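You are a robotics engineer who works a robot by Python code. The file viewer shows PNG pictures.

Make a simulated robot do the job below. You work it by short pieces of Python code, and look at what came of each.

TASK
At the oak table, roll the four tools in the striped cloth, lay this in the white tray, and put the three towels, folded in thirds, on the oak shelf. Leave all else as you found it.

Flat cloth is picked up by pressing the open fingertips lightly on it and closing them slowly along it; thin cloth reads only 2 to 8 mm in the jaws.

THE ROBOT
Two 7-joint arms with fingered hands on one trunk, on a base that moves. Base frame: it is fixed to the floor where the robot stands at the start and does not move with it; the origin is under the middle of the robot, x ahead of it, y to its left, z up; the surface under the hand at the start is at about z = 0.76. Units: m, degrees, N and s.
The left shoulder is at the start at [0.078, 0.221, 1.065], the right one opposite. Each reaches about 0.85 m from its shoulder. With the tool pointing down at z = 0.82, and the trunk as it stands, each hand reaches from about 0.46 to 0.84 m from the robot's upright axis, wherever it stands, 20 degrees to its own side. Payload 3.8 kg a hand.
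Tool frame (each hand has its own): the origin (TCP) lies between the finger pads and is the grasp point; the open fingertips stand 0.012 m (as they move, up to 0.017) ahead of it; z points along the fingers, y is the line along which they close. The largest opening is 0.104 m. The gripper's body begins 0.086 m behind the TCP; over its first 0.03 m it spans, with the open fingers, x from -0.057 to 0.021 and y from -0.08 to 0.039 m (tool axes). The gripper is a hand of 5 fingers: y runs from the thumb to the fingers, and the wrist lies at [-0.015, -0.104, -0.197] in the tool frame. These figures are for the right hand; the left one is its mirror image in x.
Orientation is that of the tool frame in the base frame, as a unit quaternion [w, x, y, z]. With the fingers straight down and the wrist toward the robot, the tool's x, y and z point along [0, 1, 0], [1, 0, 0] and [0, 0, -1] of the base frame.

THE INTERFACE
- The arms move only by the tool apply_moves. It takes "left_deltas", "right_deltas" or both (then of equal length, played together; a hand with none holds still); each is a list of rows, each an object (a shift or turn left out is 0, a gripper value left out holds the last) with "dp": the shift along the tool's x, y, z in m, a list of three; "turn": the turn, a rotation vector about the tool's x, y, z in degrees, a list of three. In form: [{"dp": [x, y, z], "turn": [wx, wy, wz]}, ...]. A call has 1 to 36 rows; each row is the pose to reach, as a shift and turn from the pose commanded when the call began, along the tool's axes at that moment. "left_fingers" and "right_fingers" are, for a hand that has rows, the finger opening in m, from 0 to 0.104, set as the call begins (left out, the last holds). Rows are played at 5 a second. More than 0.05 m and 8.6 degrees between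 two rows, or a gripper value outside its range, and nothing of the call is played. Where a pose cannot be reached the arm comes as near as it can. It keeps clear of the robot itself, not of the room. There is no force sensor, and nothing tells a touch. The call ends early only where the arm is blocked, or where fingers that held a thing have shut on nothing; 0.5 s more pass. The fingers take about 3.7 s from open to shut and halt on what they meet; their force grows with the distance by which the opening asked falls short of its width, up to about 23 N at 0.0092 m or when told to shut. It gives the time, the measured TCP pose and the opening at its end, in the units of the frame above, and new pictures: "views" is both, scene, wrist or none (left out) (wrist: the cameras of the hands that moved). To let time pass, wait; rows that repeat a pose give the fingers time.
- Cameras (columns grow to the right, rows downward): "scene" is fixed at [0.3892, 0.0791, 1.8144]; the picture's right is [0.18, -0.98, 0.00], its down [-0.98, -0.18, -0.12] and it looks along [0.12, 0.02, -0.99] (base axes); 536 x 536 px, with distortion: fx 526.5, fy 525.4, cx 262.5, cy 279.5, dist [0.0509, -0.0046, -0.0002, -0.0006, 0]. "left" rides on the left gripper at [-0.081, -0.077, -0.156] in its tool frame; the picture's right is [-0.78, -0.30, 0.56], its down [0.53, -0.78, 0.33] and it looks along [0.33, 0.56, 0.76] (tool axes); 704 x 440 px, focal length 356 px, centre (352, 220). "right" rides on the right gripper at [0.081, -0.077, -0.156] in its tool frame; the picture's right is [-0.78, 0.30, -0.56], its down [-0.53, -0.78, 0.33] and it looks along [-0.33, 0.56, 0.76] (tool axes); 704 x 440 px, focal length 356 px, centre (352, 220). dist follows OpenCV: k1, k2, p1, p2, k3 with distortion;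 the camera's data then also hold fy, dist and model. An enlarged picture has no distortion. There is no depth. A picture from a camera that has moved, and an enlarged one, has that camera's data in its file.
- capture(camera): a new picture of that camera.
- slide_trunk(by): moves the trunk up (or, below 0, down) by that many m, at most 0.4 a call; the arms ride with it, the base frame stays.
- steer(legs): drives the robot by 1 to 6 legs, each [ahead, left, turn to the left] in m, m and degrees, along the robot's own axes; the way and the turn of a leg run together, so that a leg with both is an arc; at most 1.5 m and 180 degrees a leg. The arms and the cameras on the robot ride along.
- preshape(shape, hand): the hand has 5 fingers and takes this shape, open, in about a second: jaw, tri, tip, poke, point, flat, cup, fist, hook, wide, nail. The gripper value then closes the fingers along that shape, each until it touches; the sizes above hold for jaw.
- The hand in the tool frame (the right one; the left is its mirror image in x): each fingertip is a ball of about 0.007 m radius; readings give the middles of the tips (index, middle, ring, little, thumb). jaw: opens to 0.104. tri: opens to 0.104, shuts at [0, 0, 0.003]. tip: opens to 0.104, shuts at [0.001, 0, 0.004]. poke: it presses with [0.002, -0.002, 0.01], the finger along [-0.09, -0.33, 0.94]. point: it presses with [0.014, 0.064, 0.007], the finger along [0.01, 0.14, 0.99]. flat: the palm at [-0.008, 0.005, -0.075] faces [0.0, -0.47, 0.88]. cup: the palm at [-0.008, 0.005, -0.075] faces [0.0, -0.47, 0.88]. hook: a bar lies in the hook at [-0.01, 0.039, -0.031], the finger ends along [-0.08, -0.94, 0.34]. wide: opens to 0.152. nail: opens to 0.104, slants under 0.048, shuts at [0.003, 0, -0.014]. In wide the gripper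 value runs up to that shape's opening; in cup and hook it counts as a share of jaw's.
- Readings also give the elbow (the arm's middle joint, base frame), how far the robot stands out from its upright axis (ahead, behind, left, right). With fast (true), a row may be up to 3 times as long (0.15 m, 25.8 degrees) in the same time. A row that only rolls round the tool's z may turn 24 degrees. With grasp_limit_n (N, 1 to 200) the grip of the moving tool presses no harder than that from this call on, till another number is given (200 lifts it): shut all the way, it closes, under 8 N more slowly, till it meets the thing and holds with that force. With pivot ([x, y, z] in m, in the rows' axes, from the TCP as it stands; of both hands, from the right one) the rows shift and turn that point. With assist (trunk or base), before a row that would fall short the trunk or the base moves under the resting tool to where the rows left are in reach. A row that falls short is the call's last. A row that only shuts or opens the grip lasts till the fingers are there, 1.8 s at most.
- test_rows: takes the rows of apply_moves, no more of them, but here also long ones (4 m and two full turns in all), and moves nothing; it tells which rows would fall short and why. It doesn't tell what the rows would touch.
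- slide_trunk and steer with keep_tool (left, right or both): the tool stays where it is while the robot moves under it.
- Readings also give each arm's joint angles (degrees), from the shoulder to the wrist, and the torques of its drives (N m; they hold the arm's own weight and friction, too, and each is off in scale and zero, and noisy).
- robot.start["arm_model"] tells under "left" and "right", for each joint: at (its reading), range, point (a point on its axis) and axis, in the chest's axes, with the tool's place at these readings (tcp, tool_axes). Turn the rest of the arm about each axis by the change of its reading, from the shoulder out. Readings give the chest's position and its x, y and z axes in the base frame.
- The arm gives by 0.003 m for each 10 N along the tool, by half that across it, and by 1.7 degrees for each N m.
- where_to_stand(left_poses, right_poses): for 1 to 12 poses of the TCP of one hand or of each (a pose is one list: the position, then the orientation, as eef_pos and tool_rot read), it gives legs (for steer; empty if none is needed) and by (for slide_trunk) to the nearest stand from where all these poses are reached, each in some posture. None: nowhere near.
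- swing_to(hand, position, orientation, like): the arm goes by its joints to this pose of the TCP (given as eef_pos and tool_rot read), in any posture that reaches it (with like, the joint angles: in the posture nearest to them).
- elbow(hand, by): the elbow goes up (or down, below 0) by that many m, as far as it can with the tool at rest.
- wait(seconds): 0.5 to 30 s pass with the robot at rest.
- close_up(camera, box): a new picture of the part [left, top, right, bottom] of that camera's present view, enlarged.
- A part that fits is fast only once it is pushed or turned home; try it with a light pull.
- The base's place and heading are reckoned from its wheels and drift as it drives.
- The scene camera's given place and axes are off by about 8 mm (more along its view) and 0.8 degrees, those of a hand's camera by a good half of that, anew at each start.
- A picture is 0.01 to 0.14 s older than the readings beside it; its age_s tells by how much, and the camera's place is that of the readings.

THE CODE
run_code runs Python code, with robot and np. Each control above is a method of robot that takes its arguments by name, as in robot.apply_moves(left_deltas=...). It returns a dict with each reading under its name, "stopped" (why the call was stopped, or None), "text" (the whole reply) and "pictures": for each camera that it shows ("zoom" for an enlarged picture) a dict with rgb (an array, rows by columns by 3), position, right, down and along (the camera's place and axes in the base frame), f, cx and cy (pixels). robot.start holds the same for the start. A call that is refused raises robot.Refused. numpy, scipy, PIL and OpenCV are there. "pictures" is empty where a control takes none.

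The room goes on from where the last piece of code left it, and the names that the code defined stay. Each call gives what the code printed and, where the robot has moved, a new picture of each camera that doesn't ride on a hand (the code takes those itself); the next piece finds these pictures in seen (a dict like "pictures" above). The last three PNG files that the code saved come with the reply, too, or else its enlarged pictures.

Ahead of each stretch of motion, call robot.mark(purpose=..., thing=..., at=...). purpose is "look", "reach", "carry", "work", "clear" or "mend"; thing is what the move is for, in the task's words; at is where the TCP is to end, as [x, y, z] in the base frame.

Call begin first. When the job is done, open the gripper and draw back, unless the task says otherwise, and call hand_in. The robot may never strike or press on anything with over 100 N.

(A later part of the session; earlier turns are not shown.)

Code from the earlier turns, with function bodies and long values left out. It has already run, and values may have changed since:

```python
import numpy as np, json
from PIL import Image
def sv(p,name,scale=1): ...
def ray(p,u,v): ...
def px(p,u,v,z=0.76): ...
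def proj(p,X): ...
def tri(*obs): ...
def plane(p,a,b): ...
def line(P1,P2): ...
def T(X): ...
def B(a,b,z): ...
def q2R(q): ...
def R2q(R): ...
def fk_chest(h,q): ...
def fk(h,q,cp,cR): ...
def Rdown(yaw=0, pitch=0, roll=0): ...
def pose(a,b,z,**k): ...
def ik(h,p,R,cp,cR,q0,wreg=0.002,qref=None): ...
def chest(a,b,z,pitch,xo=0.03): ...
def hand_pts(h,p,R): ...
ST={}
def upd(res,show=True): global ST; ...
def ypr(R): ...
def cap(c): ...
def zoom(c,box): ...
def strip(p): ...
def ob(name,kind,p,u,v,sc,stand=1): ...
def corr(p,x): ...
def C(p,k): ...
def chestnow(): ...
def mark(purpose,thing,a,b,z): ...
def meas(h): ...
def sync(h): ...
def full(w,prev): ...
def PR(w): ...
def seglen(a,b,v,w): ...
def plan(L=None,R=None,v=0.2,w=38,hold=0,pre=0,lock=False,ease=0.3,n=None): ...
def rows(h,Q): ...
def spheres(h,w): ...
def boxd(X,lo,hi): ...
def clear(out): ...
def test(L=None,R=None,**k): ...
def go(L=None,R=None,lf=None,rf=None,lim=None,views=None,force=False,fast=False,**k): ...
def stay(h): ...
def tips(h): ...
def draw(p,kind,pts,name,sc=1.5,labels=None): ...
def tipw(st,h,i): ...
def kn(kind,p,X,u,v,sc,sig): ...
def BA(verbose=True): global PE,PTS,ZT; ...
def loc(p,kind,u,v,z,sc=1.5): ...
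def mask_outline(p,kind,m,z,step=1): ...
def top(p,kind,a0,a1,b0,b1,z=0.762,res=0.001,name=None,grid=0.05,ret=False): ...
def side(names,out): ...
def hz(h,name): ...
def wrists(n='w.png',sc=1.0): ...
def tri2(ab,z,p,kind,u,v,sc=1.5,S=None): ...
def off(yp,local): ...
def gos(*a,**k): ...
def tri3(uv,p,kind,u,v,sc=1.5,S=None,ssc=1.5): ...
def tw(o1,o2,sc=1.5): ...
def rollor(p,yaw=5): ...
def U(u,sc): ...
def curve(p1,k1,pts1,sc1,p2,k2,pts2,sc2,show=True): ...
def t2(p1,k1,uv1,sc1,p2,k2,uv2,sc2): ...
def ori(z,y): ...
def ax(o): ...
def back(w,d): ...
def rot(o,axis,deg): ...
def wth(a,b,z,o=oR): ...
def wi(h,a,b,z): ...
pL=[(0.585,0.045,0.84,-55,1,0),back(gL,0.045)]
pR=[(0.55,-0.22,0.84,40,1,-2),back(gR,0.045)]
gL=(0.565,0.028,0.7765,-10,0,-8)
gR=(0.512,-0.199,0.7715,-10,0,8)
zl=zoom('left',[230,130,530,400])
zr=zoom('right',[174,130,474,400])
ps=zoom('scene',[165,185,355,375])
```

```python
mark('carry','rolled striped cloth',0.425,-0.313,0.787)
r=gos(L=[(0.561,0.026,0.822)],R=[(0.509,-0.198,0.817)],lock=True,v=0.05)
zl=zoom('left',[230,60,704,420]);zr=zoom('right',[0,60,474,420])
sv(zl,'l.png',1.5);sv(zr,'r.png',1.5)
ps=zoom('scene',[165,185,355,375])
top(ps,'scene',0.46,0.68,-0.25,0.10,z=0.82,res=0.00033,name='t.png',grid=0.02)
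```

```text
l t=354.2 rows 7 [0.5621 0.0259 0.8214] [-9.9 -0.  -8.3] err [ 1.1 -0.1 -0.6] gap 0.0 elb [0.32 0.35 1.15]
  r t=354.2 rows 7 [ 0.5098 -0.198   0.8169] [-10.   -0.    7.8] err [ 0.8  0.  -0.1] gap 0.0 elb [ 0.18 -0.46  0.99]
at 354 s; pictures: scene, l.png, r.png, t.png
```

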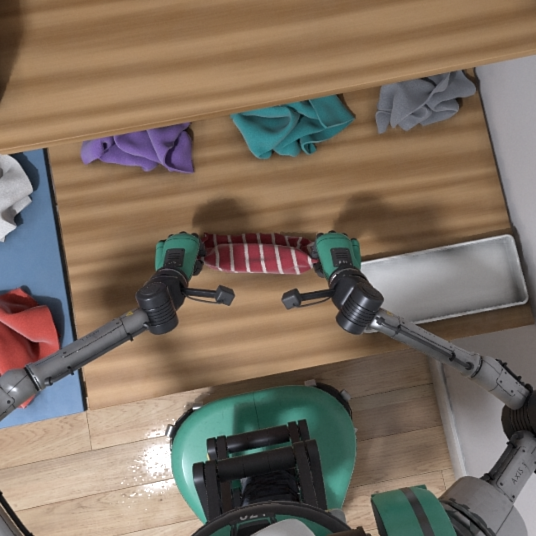

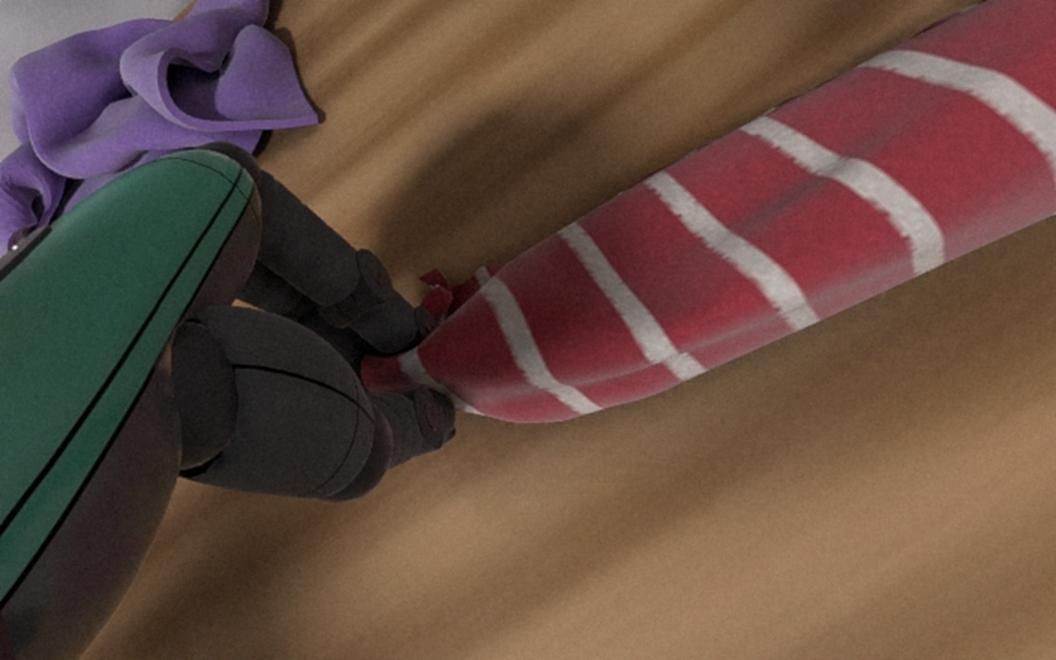

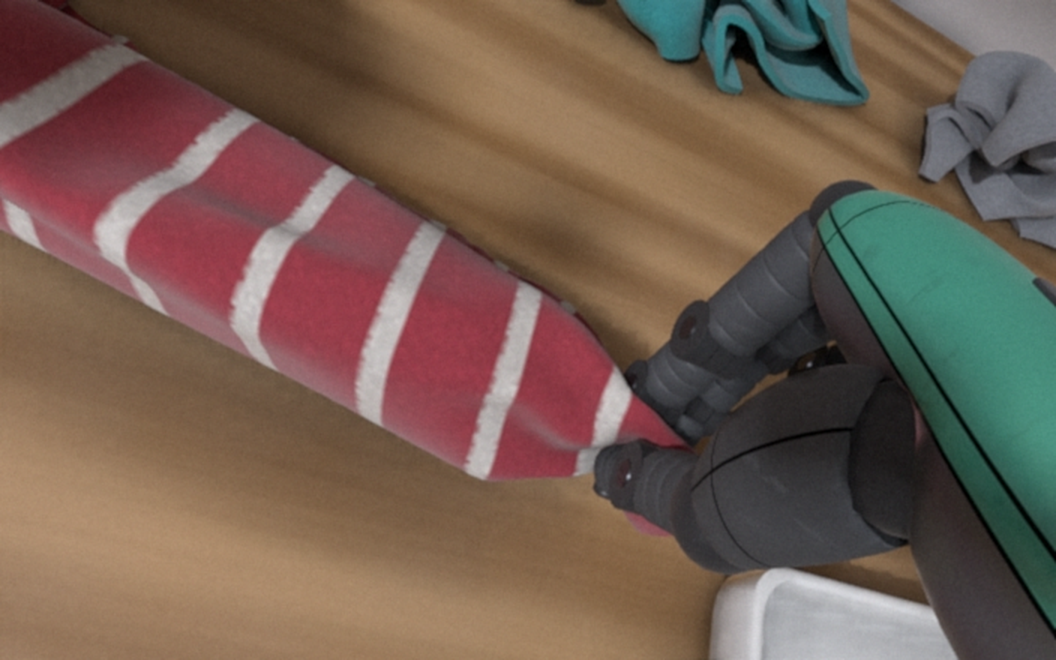

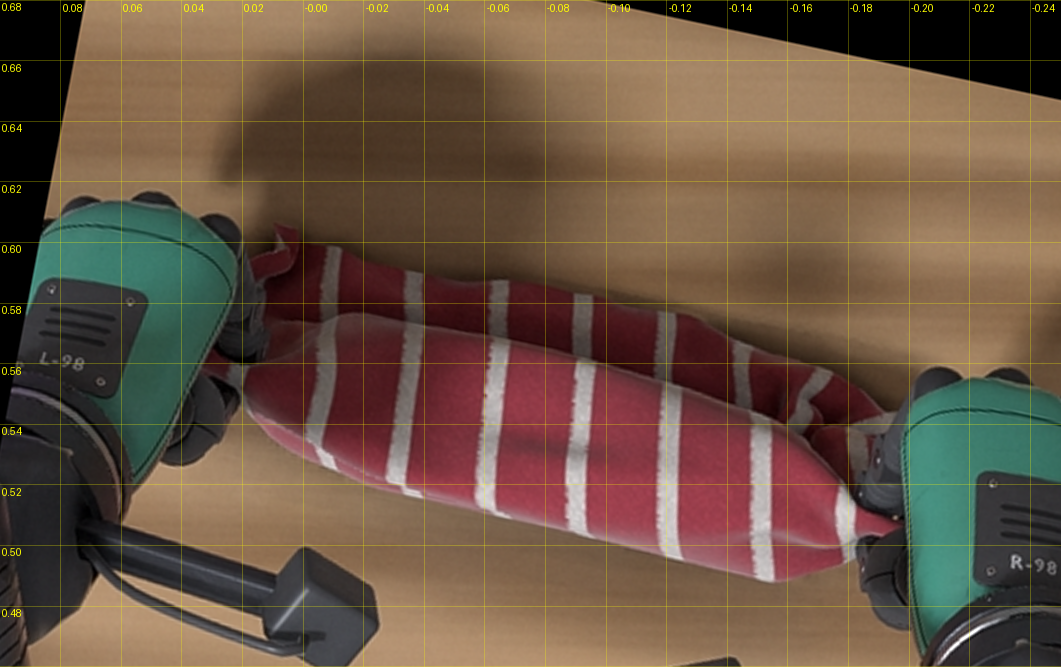

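```python
q=C(ps,'scene')
def s2uv(a,b,z): return tuple(proj(q,B(a,b,z)))
print(t2(zr,'right',(487,479),1.5,ps,'scene',s2uv(0.488,-0.153,0.82),1))
print(t2(zr,'right',(372,424),1.5,ps,'scene',s2uv(0.4955,-0.123,0.82),1))
print(t2(zl,'left',(692,377),1.5,ps,'scene',s2uv(0.5165,-0.036,0.82),1))
print(t2(zl,'left',(588,412),1.5,ps,'scene',s2uv(0.5245,-0.009,0.82),1))
print(t2(zl,'left',(432,273),1.5,ps,'scene',s2uv(0.604,0.007,0.82),1))
```

```text
(array([ 0.4863, -0.1549,  0.8208]), 0.0025)
(array([ 0.4998, -0.1265,  0.784 ]), 0.0014)
(array([ 0.5174, -0.0348,  0.8247]), 0.002)
(array([ 0.5219, -0.0098,  0.8396]), 0.0004)
(array([0.6084, 0.0064, 0.8003]), 0.002)
at 354 s; pictures: none, as the robot has not moved
```

```python
cL=[(0.54,0.0,0.87,-11,0,-8),(0.43,-0.15,0.885,-20,0,-11),(0.335,-0.308,0.865,-32,0,-14)]
cR=[(0.492,-0.224,0.865,-10,0,7),(0.402,-0.376,0.88,-6,0,2),(0.327,-0.534,0.86,-2,0,-3)]
eL=[(0.31,-0.308,0.82,-32,0,-14),(0.385,-0.309,0.815,-30,0,-13),(0.43,-0.31,0.787,-28,0,-12)]
eR=[(0.302,-0.534,0.815,-2,0,-3),(0.377,-0.535,0.81,-2,0,-3),(0.422,-0.536,0.782,-2,0,-3)]
t=test(L=cL+eL,R=cR+eR,lock=True,v=0.14)
```

```text
24 rows {'shelf': 0.157, 'wall': 0.021, 'hands': 0.054}
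every row is in reach
left fingertips at the last pose, as now bent (base frame): [[0.519, -0.141, 0.784], [0.518, -0.124, 0.782], [0.517, -0.107, 0.782], [0.558, -0.095, 0.789], [0.508, -0.131, 0.784]]
right fingertips at the last pose, as now bent (base frame): [[0.587, -0.341, 0.778], [0.591, -0.358, 0.779], [0.597, -0.373, 0.783], [0.603, -0.385, 0.797], [0.576, -0.351, 0.778]]
at 354 s; pictures: scene
```

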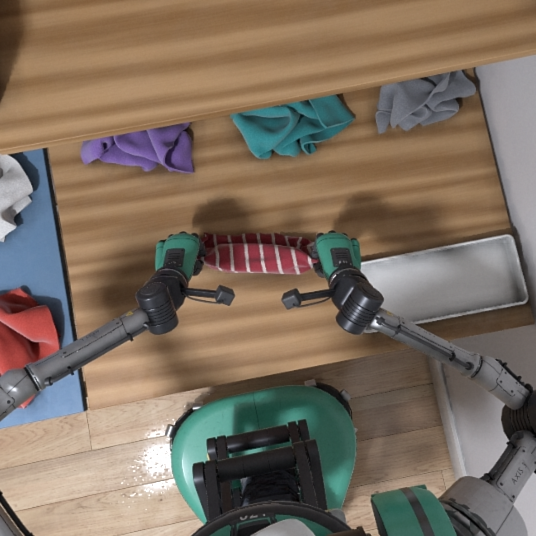

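```python
cL=[(0.54,0.0,0.865,-11,0,-8),(0.44,-0.15,0.88,-20,0,-11),(0.343,-0.308,0.86,-32,0,-14)]
cR=[(0.492,-0.224,0.86,-10,0,7),(0.412,-0.376,0.875,-6,0,2),(0.335,-0.534,0.855,-2,0,-3)]
r=gos(L=cL,R=cR,lock=True,v=0.13,ease=0.6)
pl=cap('left');pr=cap('right');sv(pl,'l.png',1.5);sv(pr,'r.png',1.5)
ps=zoom('scene',[335,205,535,405])
top(ps,'scene',0.28,0.52,-0.62,-0.22,z=0.84,res=0.00036,name='t.png',grid=0.02)
```

```text
l t=358.6 rows 20 [ 0.3443 -0.3086  0.8604] [-32.    0.1 -13.9] err [ 1.3 -0.6  0.4] gap 0.0 elb [0.34 0.12 1.07]
  r t=358.6 rows 20 [ 0.3357 -0.5341  0.8553] [-2.1 -0.1 -3. ] err [ 0.7 -0.1  0.3] gap 0.0 elb [-0.04 -0.47  1.23]
at 359 s; pictures: scene, l.png, r.png, t.png
```

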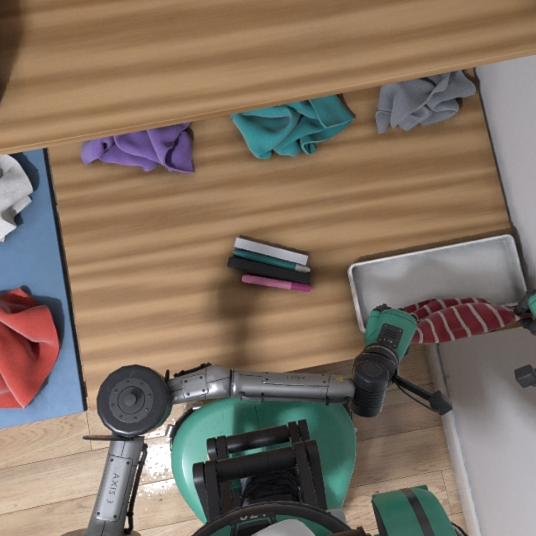

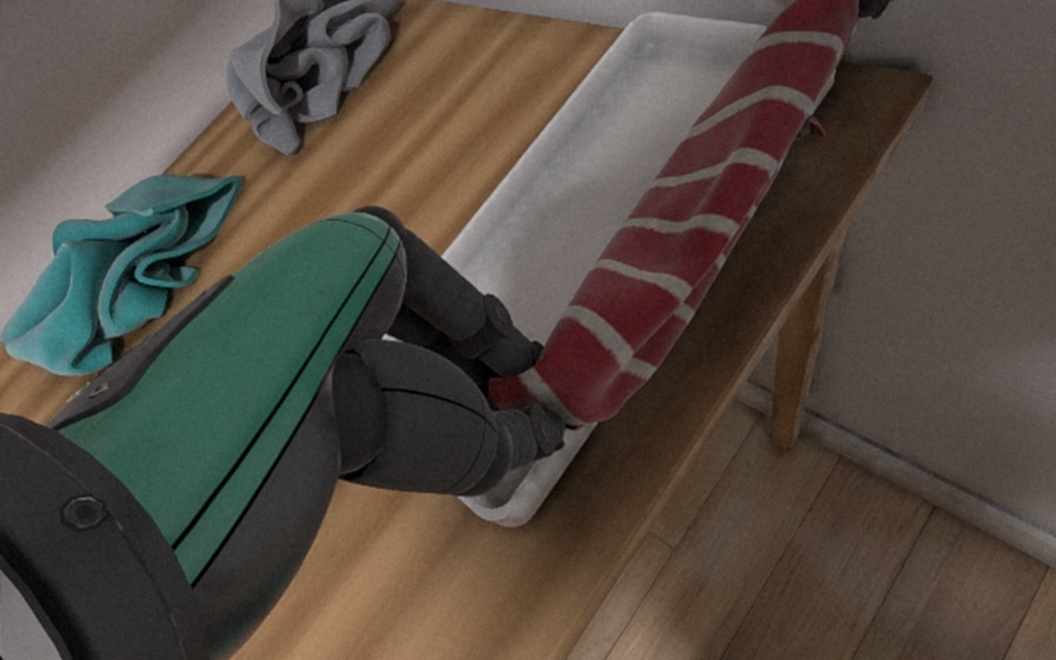

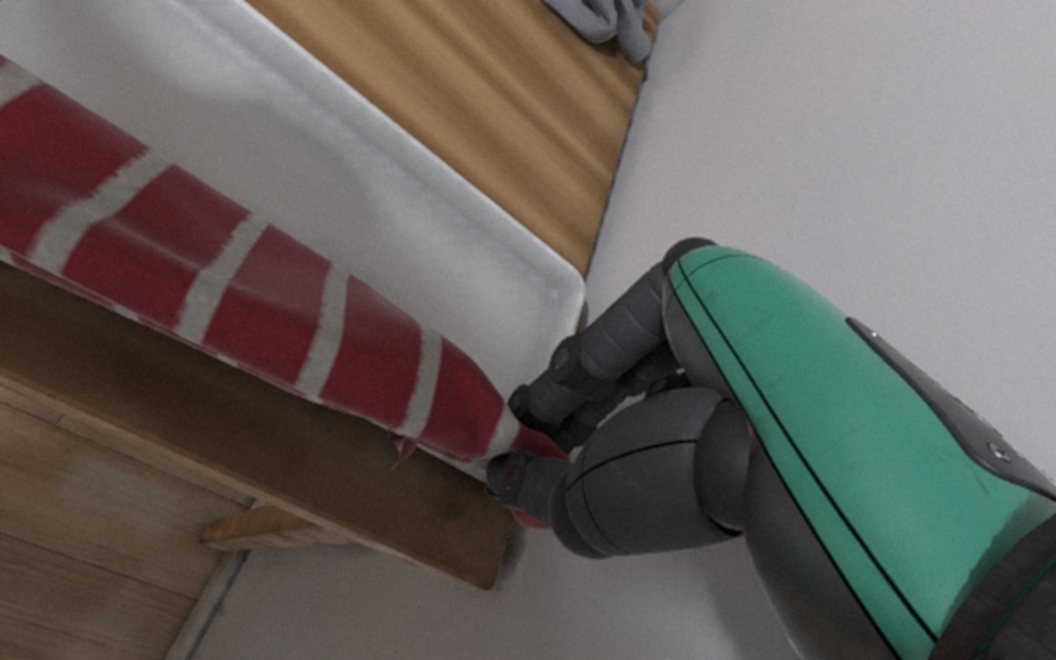

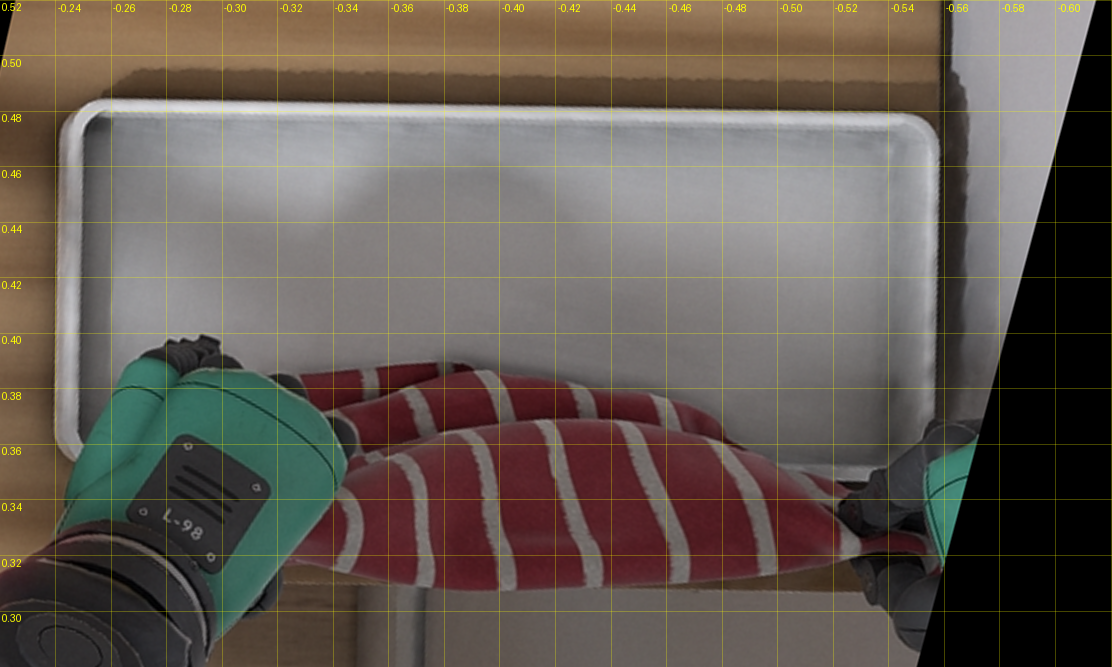

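```python
print(ST['right_joint angles'],ST['left_joint angles'])
mark('mend','striped cloth',0.37,0.262,1.0)
cL=[(0.36,-0.30,0.97,-30,0,-13),(0.39,-0.13,1.02,-18,5,-8),(0.375,0.263,1.01,-8,10,-5)]
cR=[(0.352,-0.527,0.965,-2,0,-2),(0.382,-0.36,1.015,2,5,2),(0.367,0.031,1.005,10,10,8)]
t=test(L=cL,R=cR,lock=True,v=0.2)
if 'every row' in t['text']:
    r=gos(L=cL,R=cR,lock=True,v=0.2,ease=0.6)
pl=cap('left');pr=cap('right');sv(pl,'l.png',1.5);sv(pr,'r.png',1.5)
```

```text
[52.7, 127.2, -74.4, 120.2, 106.1, -19.0, -8.6] [92.8, -13.0, -95.3, 89.8, 48.3, -65.1, 85.2]
19 rows {'shelf': 0.231, 'wall': 0.023, 'hands': 0.073}
left hand would fall short: row 13, 14, 15, 16, 17, 18, 19 (row 13: joint 4 at its end (1 is at the shoulder); short by 0.007 m and 0.0 degrees; the last pose is in reach with the trunk moved by -0.1 m; with assist the robot looks for a place from which the rows are in reach)
right hand would fall short: row 10, 11, 12, 13, 14, 15, 16, 17, 18, 19 (row 10: joint 4 at its end (1 is at the shoulder); short by 0.02 m and 1.0 degrees; the last pose is in reach with the trunk moved by 0.15 m; with assist the robot looks for a place from which the rows are in reach)
left fingertips at the last pose, as now bent (base frame): [[0.263, 0.376, 1.007], [0.257, 0.393, 1.006], [0.249, 0.407, 1.007], [0.283, 0.432, 1.025], [0.251, 0.382, 1.006]]
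right fingertips at the last pose, as now bent (base frame): [[0.33, 0.168, 1.002], [0.337, 0.153, 0.999], [0.346, 0.138, 1.0], [0.354, 0.125, 1.011], [0.322, 0.157, 0.999]]
at 359 s; pictures: scene, l.png, r.png
```

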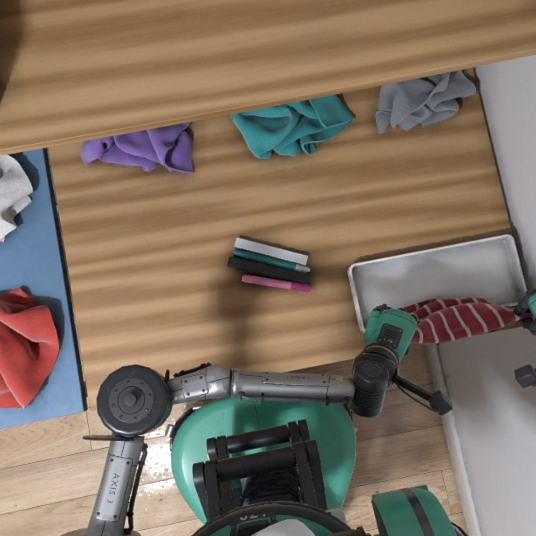

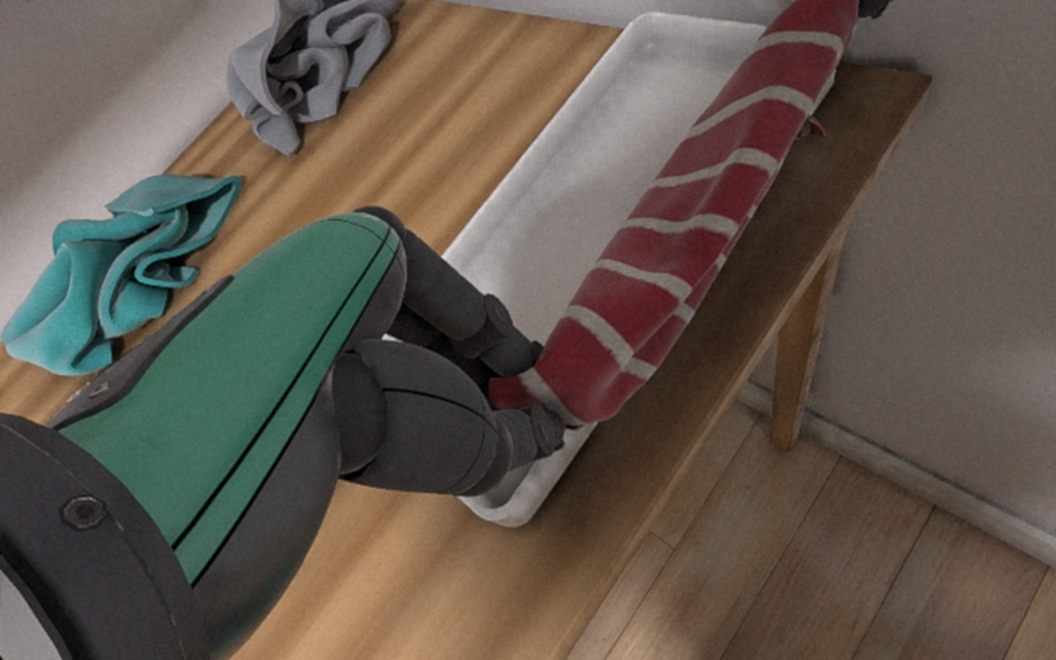

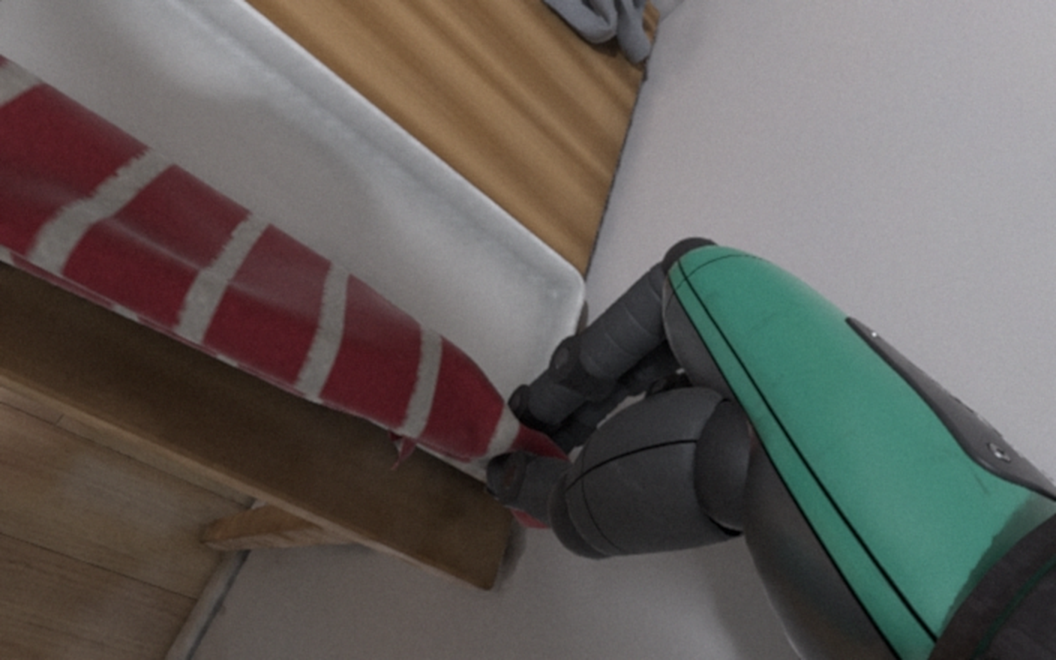

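```python
cL=[(0.39,-0.29,0.95,-30,0,-13),(0.46,-0.11,0.99,-22,3,-8),(0.46,0.263,0.99,-18,5,-5)]
cR=[(0.382,-0.517,0.945,-2,0,-2),(0.452,-0.34,0.985,8,3,2),(0.452,0.031,0.985,20,5,8)]
t=test(L=cL,R=cR,lock=True,v=0.2)
if 'every row' in t['text']:
    r=gos(L=cL,R=cR,lock=True,v=0.2,ease=0.6)
    print(ST['right_joint angles'],ST['left_joint angles'])
pl=cap('left');pr=cap('right');sv(pl,'l.png',1.5);sv(pr,'r.png',1.5)
```

```text
19 rows {'shelf': 0.153, 'wall': 0.023, 'hands': 0.083}
every row is in reach
left fingertips at the last pose, as now bent (base frame): [[0.341, 0.406, 0.986], [0.338, 0.423, 0.985], [0.333, 0.439, 0.987], [0.372, 0.457, 1.001], [0.33, 0.413, 0.986]]
right fingertips at the last pose, as now bent (base frame): [[0.407, 0.199, 0.982], [0.418, 0.185, 0.979], [0.429, 0.172, 0.98], [0.44, 0.161, 0.991], [0.401, 0.186, 0.98]]
  l t=363.1 rows 20 [0.4614 0.263  0.9898] [-18.3   5.1  -5.2] err [ 1.4  0.  -0.2] gap 0.0 elb [0.09 0.51 1.12]
  r t=363.1 rows 20 [0.4532 0.0312 0.9848] [19.6  4.7  8.1] err [ 1.2  0.2 -0.2] gap 0.0 elb [ 0.28 -0.36  1.25]
[-45.5, 146.8, 68.7, 124.0, 71.2, -53.8, 84.8] [102.6, 91.3, -79.9, 129.7, 85.8, -58.7, 25.5]
at 363 s; pictures: scene, l.png, r.png
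```

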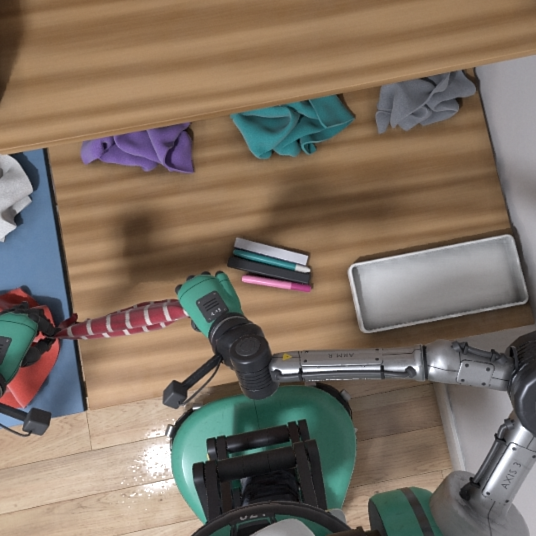

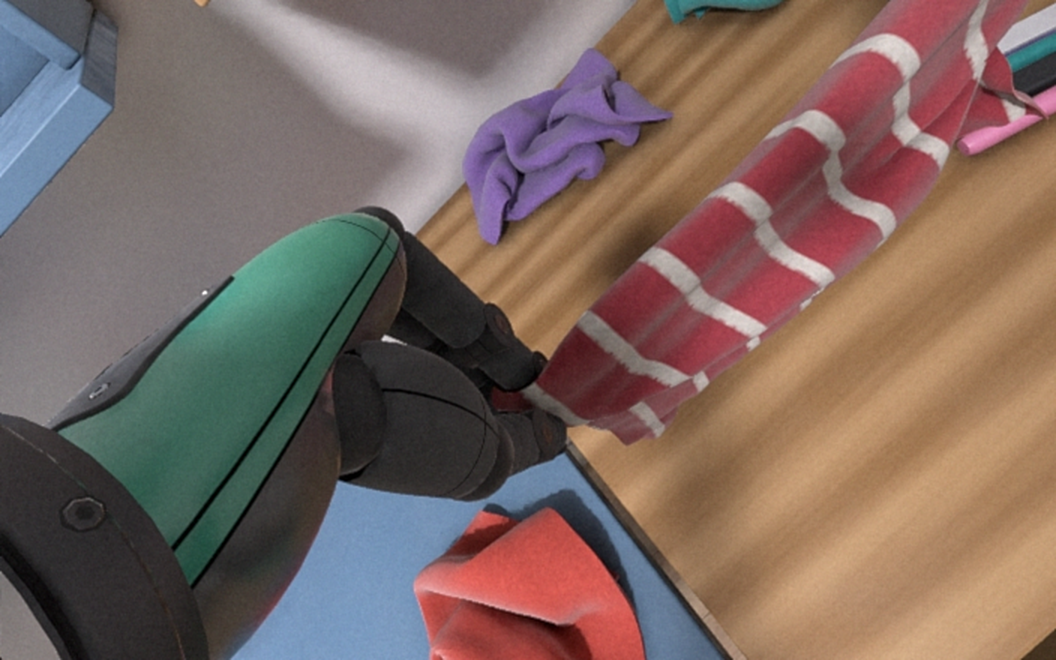

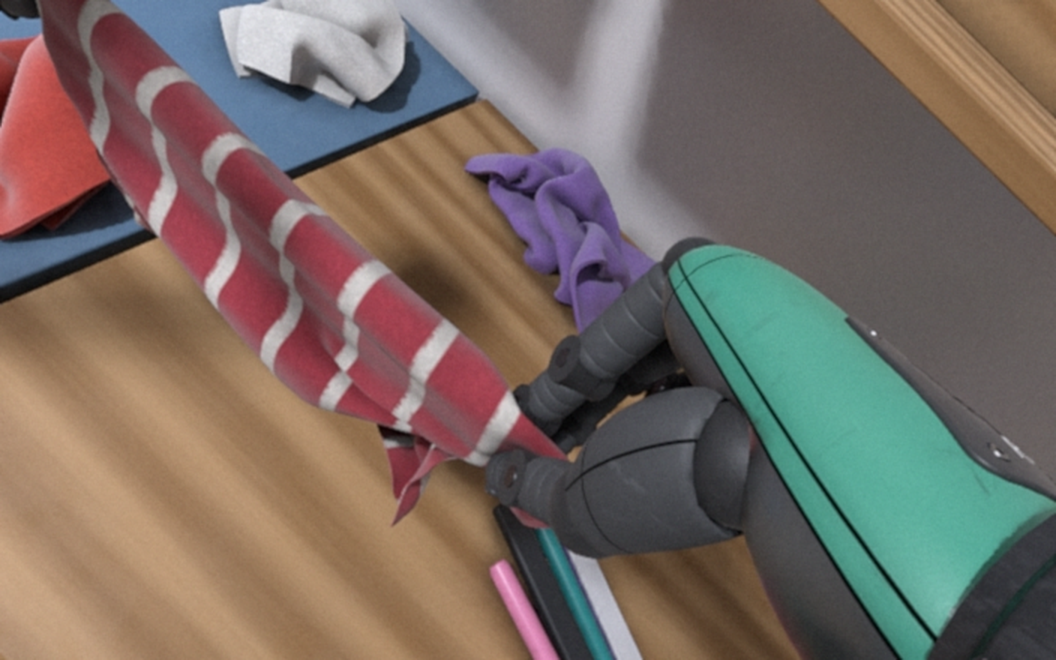

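```python
print(t2(pr,'right',(393,524),1.5,pl,'left',(1048,118),1.5))
print(t2(pr,'right',(330,408),1.5,pl,'left',(940,160),1.5))
print(t2(pr,'right',(272,368),1.5,pl,'left',(890,228),1.5))
ps=zoom('scene',[30,250,230,400]);sv(ps,'z0.png',2)
zr=zoom('right',[200,240,360,380]);sv(zr,'r.png',1.5)
zl=zoom('left',[560,0,704,140]);sv(zl,'l.png',1.5)
```

```text
(array([0.4286, 0.0428, 0.9177]), 0.0055)
(array([0.4354, 0.0927, 0.9441]), 0.0059)
(array([0.4337, 0.1206, 0.9371]), 0.0057)
at 364 s; pictures: z0.png, r.png, l.png
```

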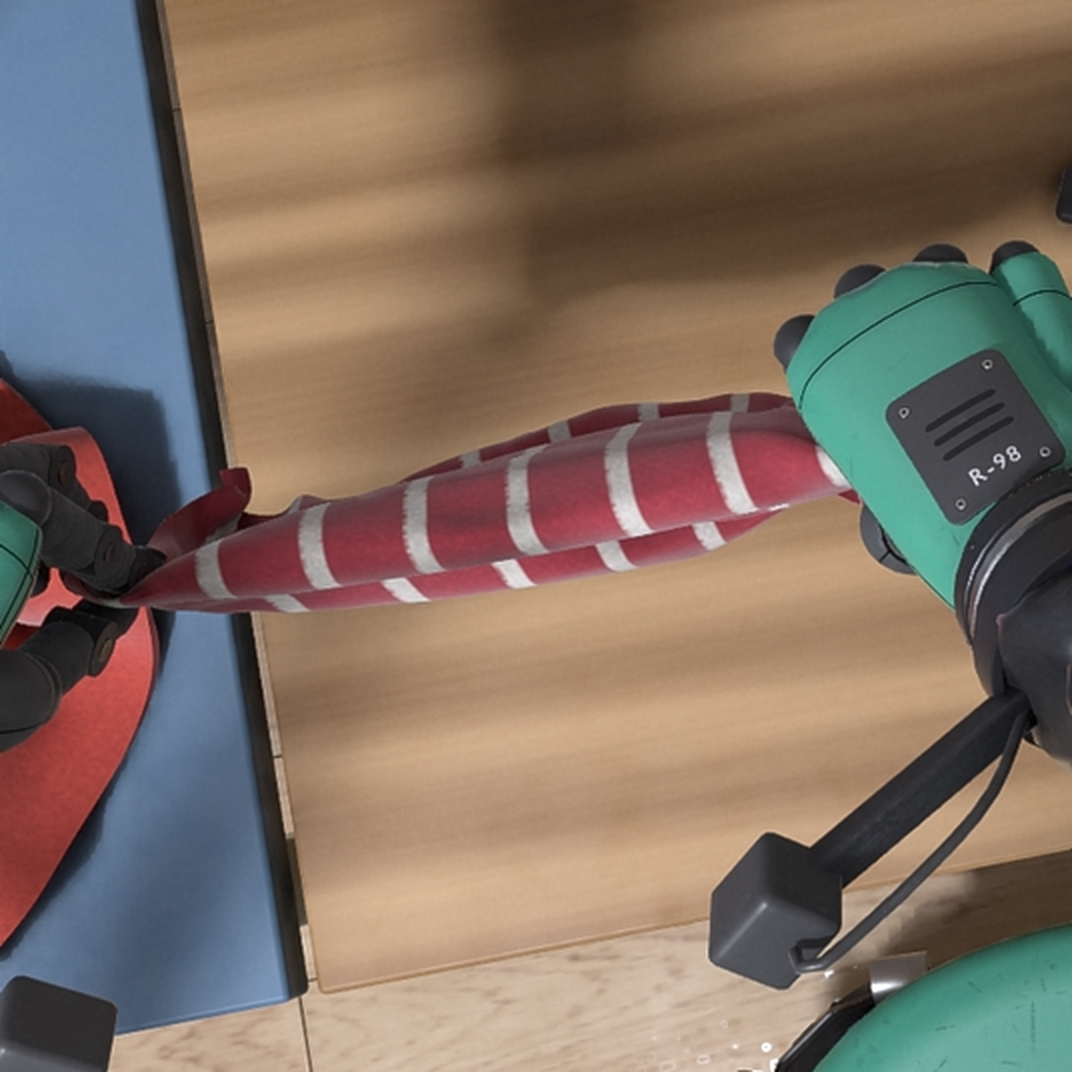

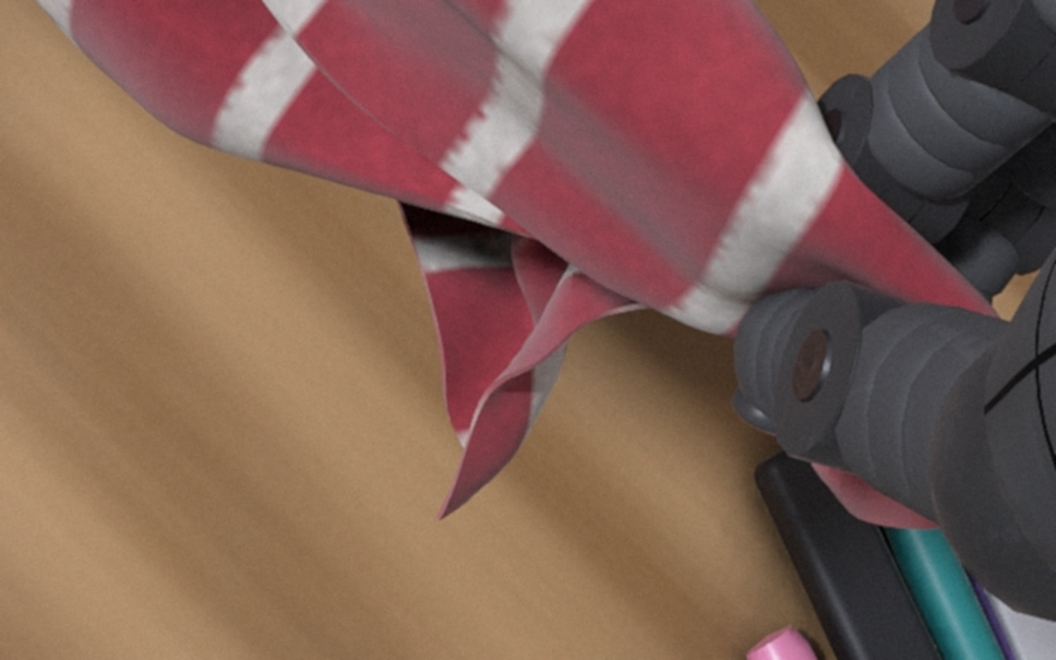

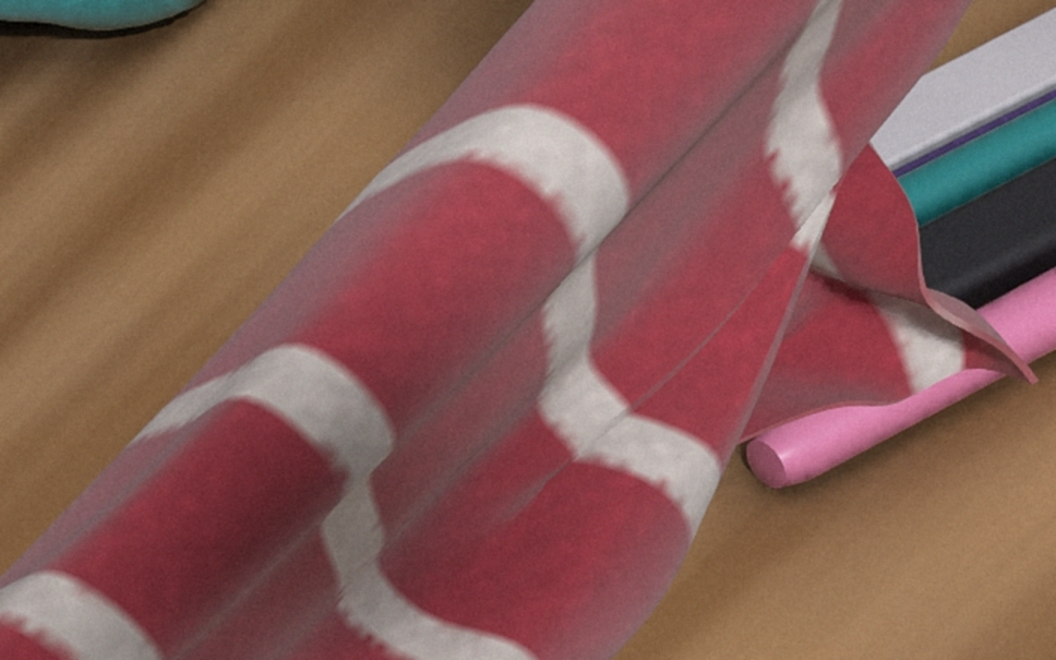

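```python
cL=[(0.475,0.263,0.86,-12,0,-5),(0.48,0.266,0.79,-8,0,-5)]
cR=[(0.467,0.031,0.855,15,0,8),(0.472,0.029,0.786,12,0,8)]
t=test(L=cL,R=cR,lock=True,v=0.15)
if 'every row' in t['text']:
    r=gos(L=cL,R=cR,lock=True,v=0.15,ease=0.5)
    print(ST['right_joint angles'],ST['left_joint angles'])
pl=cap('left');pr=cap('right');sv(pl,'l.png',1.5);sv(pr,'r.png',1.5)
ps=zoom('scene',[30,220,250,440]);sv(ps,'z0.png',2)
```

```text
9 rows {'shelf': 0.15, 'wall': 0.366, 'hands': 0.084}
right hand would fall short: row 4, 5, 6, 7, 8, 9 (row 4: joint 1, 2 at its end (1 is at the shoulder); short by 0.006 m and 0.0 degrees; another posture of the arm reaches the last pose; with assist the robot looks for a place from which the rows are in reach)
left fingertips at the last pose, as now bent (base frame): [[0.357, 0.416, 0.785], [0.352, 0.433, 0.786], [0.346, 0.448, 0.787], [0.382, 0.473, 0.798], [0.344, 0.422, 0.787]]
right fingertips at the last pose, as now bent (base frame): [[0.427, 0.204, 0.783], [0.436, 0.189, 0.78], [0.445, 0.175, 0.781], [0.455, 0.163, 0.792], [0.42, 0.192, 0.782]]
at 364 s; pictures: scene, l.png, r.png, z0.png
```

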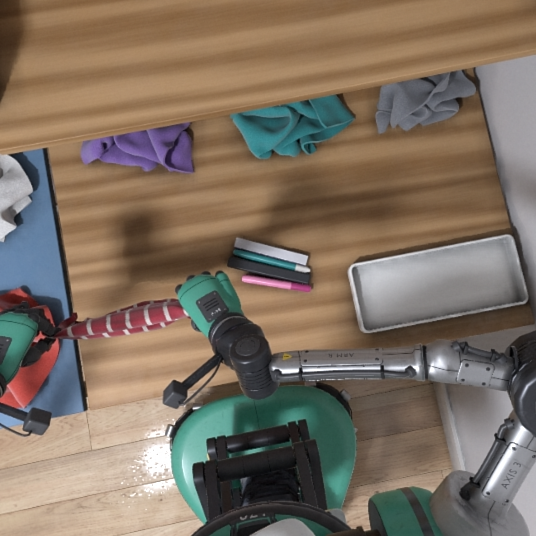

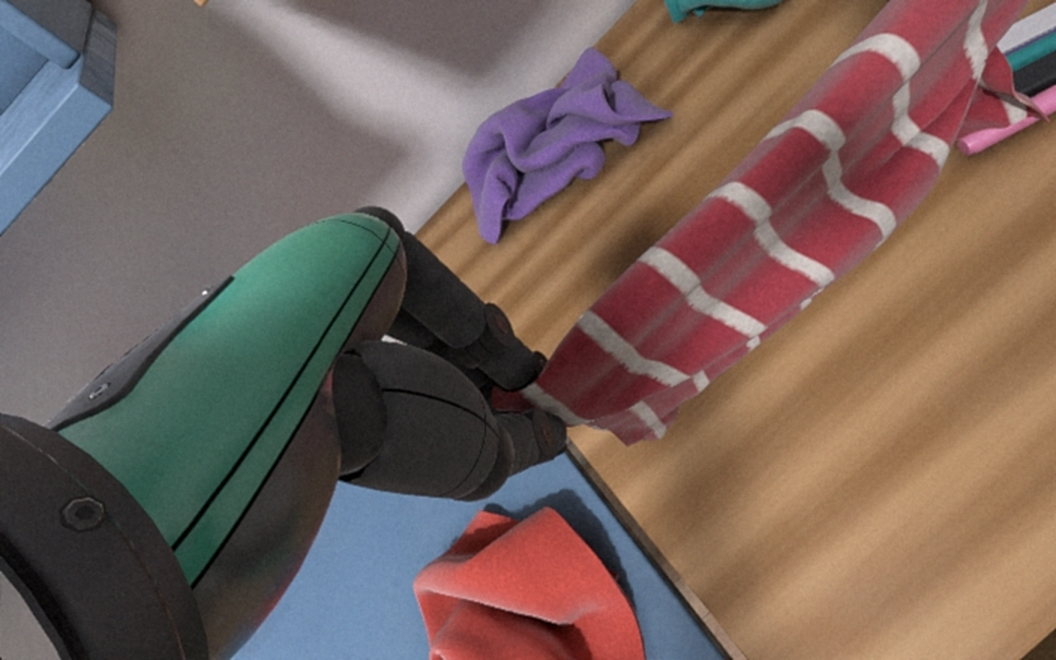

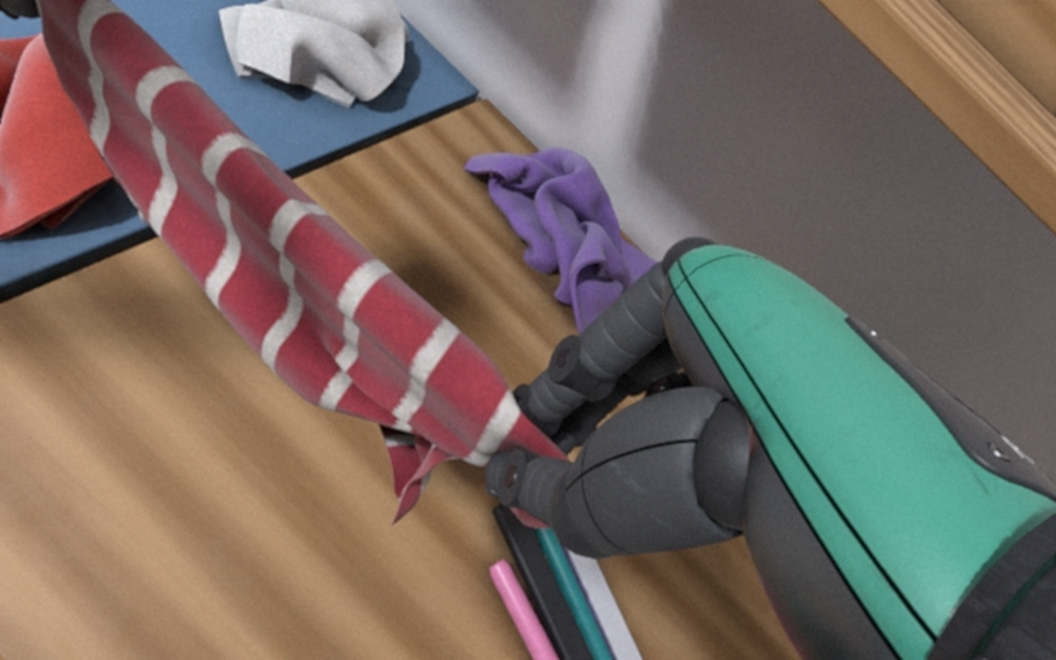

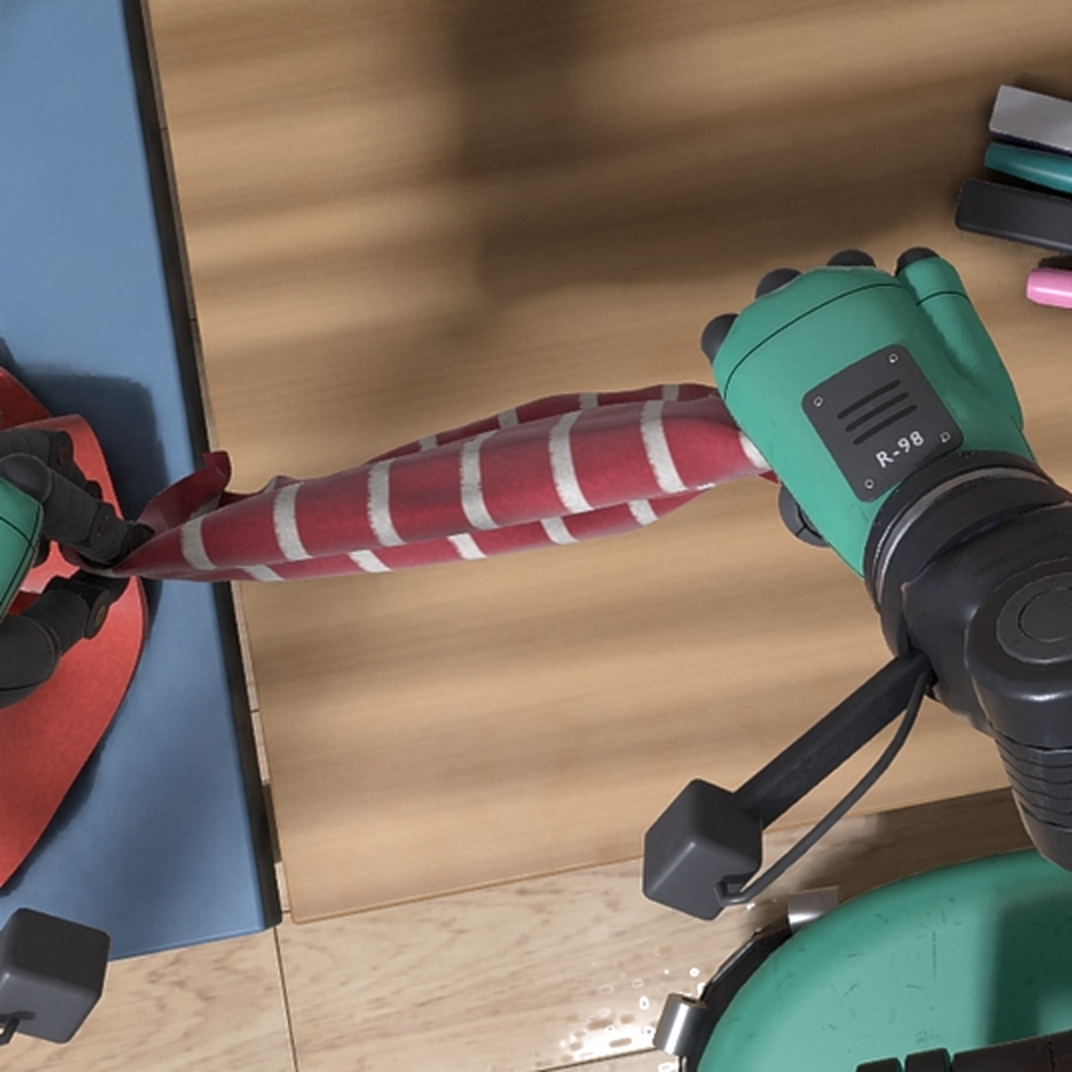

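```python
r=robot.slide_trunk(by=-0.14);upd(r);sync('left');sync('right');print(r['chest position'],r['stands out'])
cL=[(0.475,0.266,0.792,-14,2,-5)];cR=[(0.467,0.03,0.788,17,2,8)]
t=test(L=cL,R=cR,lock=True,v=0.1)
pl=cap('left');pr=cap('right');sv(pl,'l.png',1.5);sv(pr,'r.png',1.5)
```

```text
t 365.9 stopped None
  left T [0.4595 0.2628 0.8518] ypr [-18.3   5.1  -4.9] gap 0.0 q [78.1, 110.1, -36.4, 139.8, 101.4, -51.9, 23.3] elb [0.07 0.5  1.01]
  right T [0.4519 0.0317 0.8463] ypr [19.8  5.1  7.9] gap 0.0 q [-18.0, 146.8, 68.0, 133.7, 79.4, -53.9, 91.7] elb [ 0.31 -0.36  1.12]
[0.0821, 0.0314, 0.956] [0.52, 0.36, 0.58, 0.42]
5 rows {'shelf': 0.183, 'wall': 0.368, 'hands': 0.103}
every row is in reach
left fingertips at the last pose, as now bent (base frame): [[0.354, 0.414, 0.786], [0.349, 0.431, 0.785], [0.344, 0.447, 0.787], [0.382, 0.468, 0.799], [0.343, 0.422, 0.787]]
right fingertips at the last pose, as now bent (base frame): [[0.422, 0.202, 0.783], [0.432, 0.189, 0.781], [0.442, 0.175, 0.782], [0.453, 0.164, 0.793], [0.416, 0.19, 0.782]]
at 366 s; pictures: scene, l.png, r.png
```

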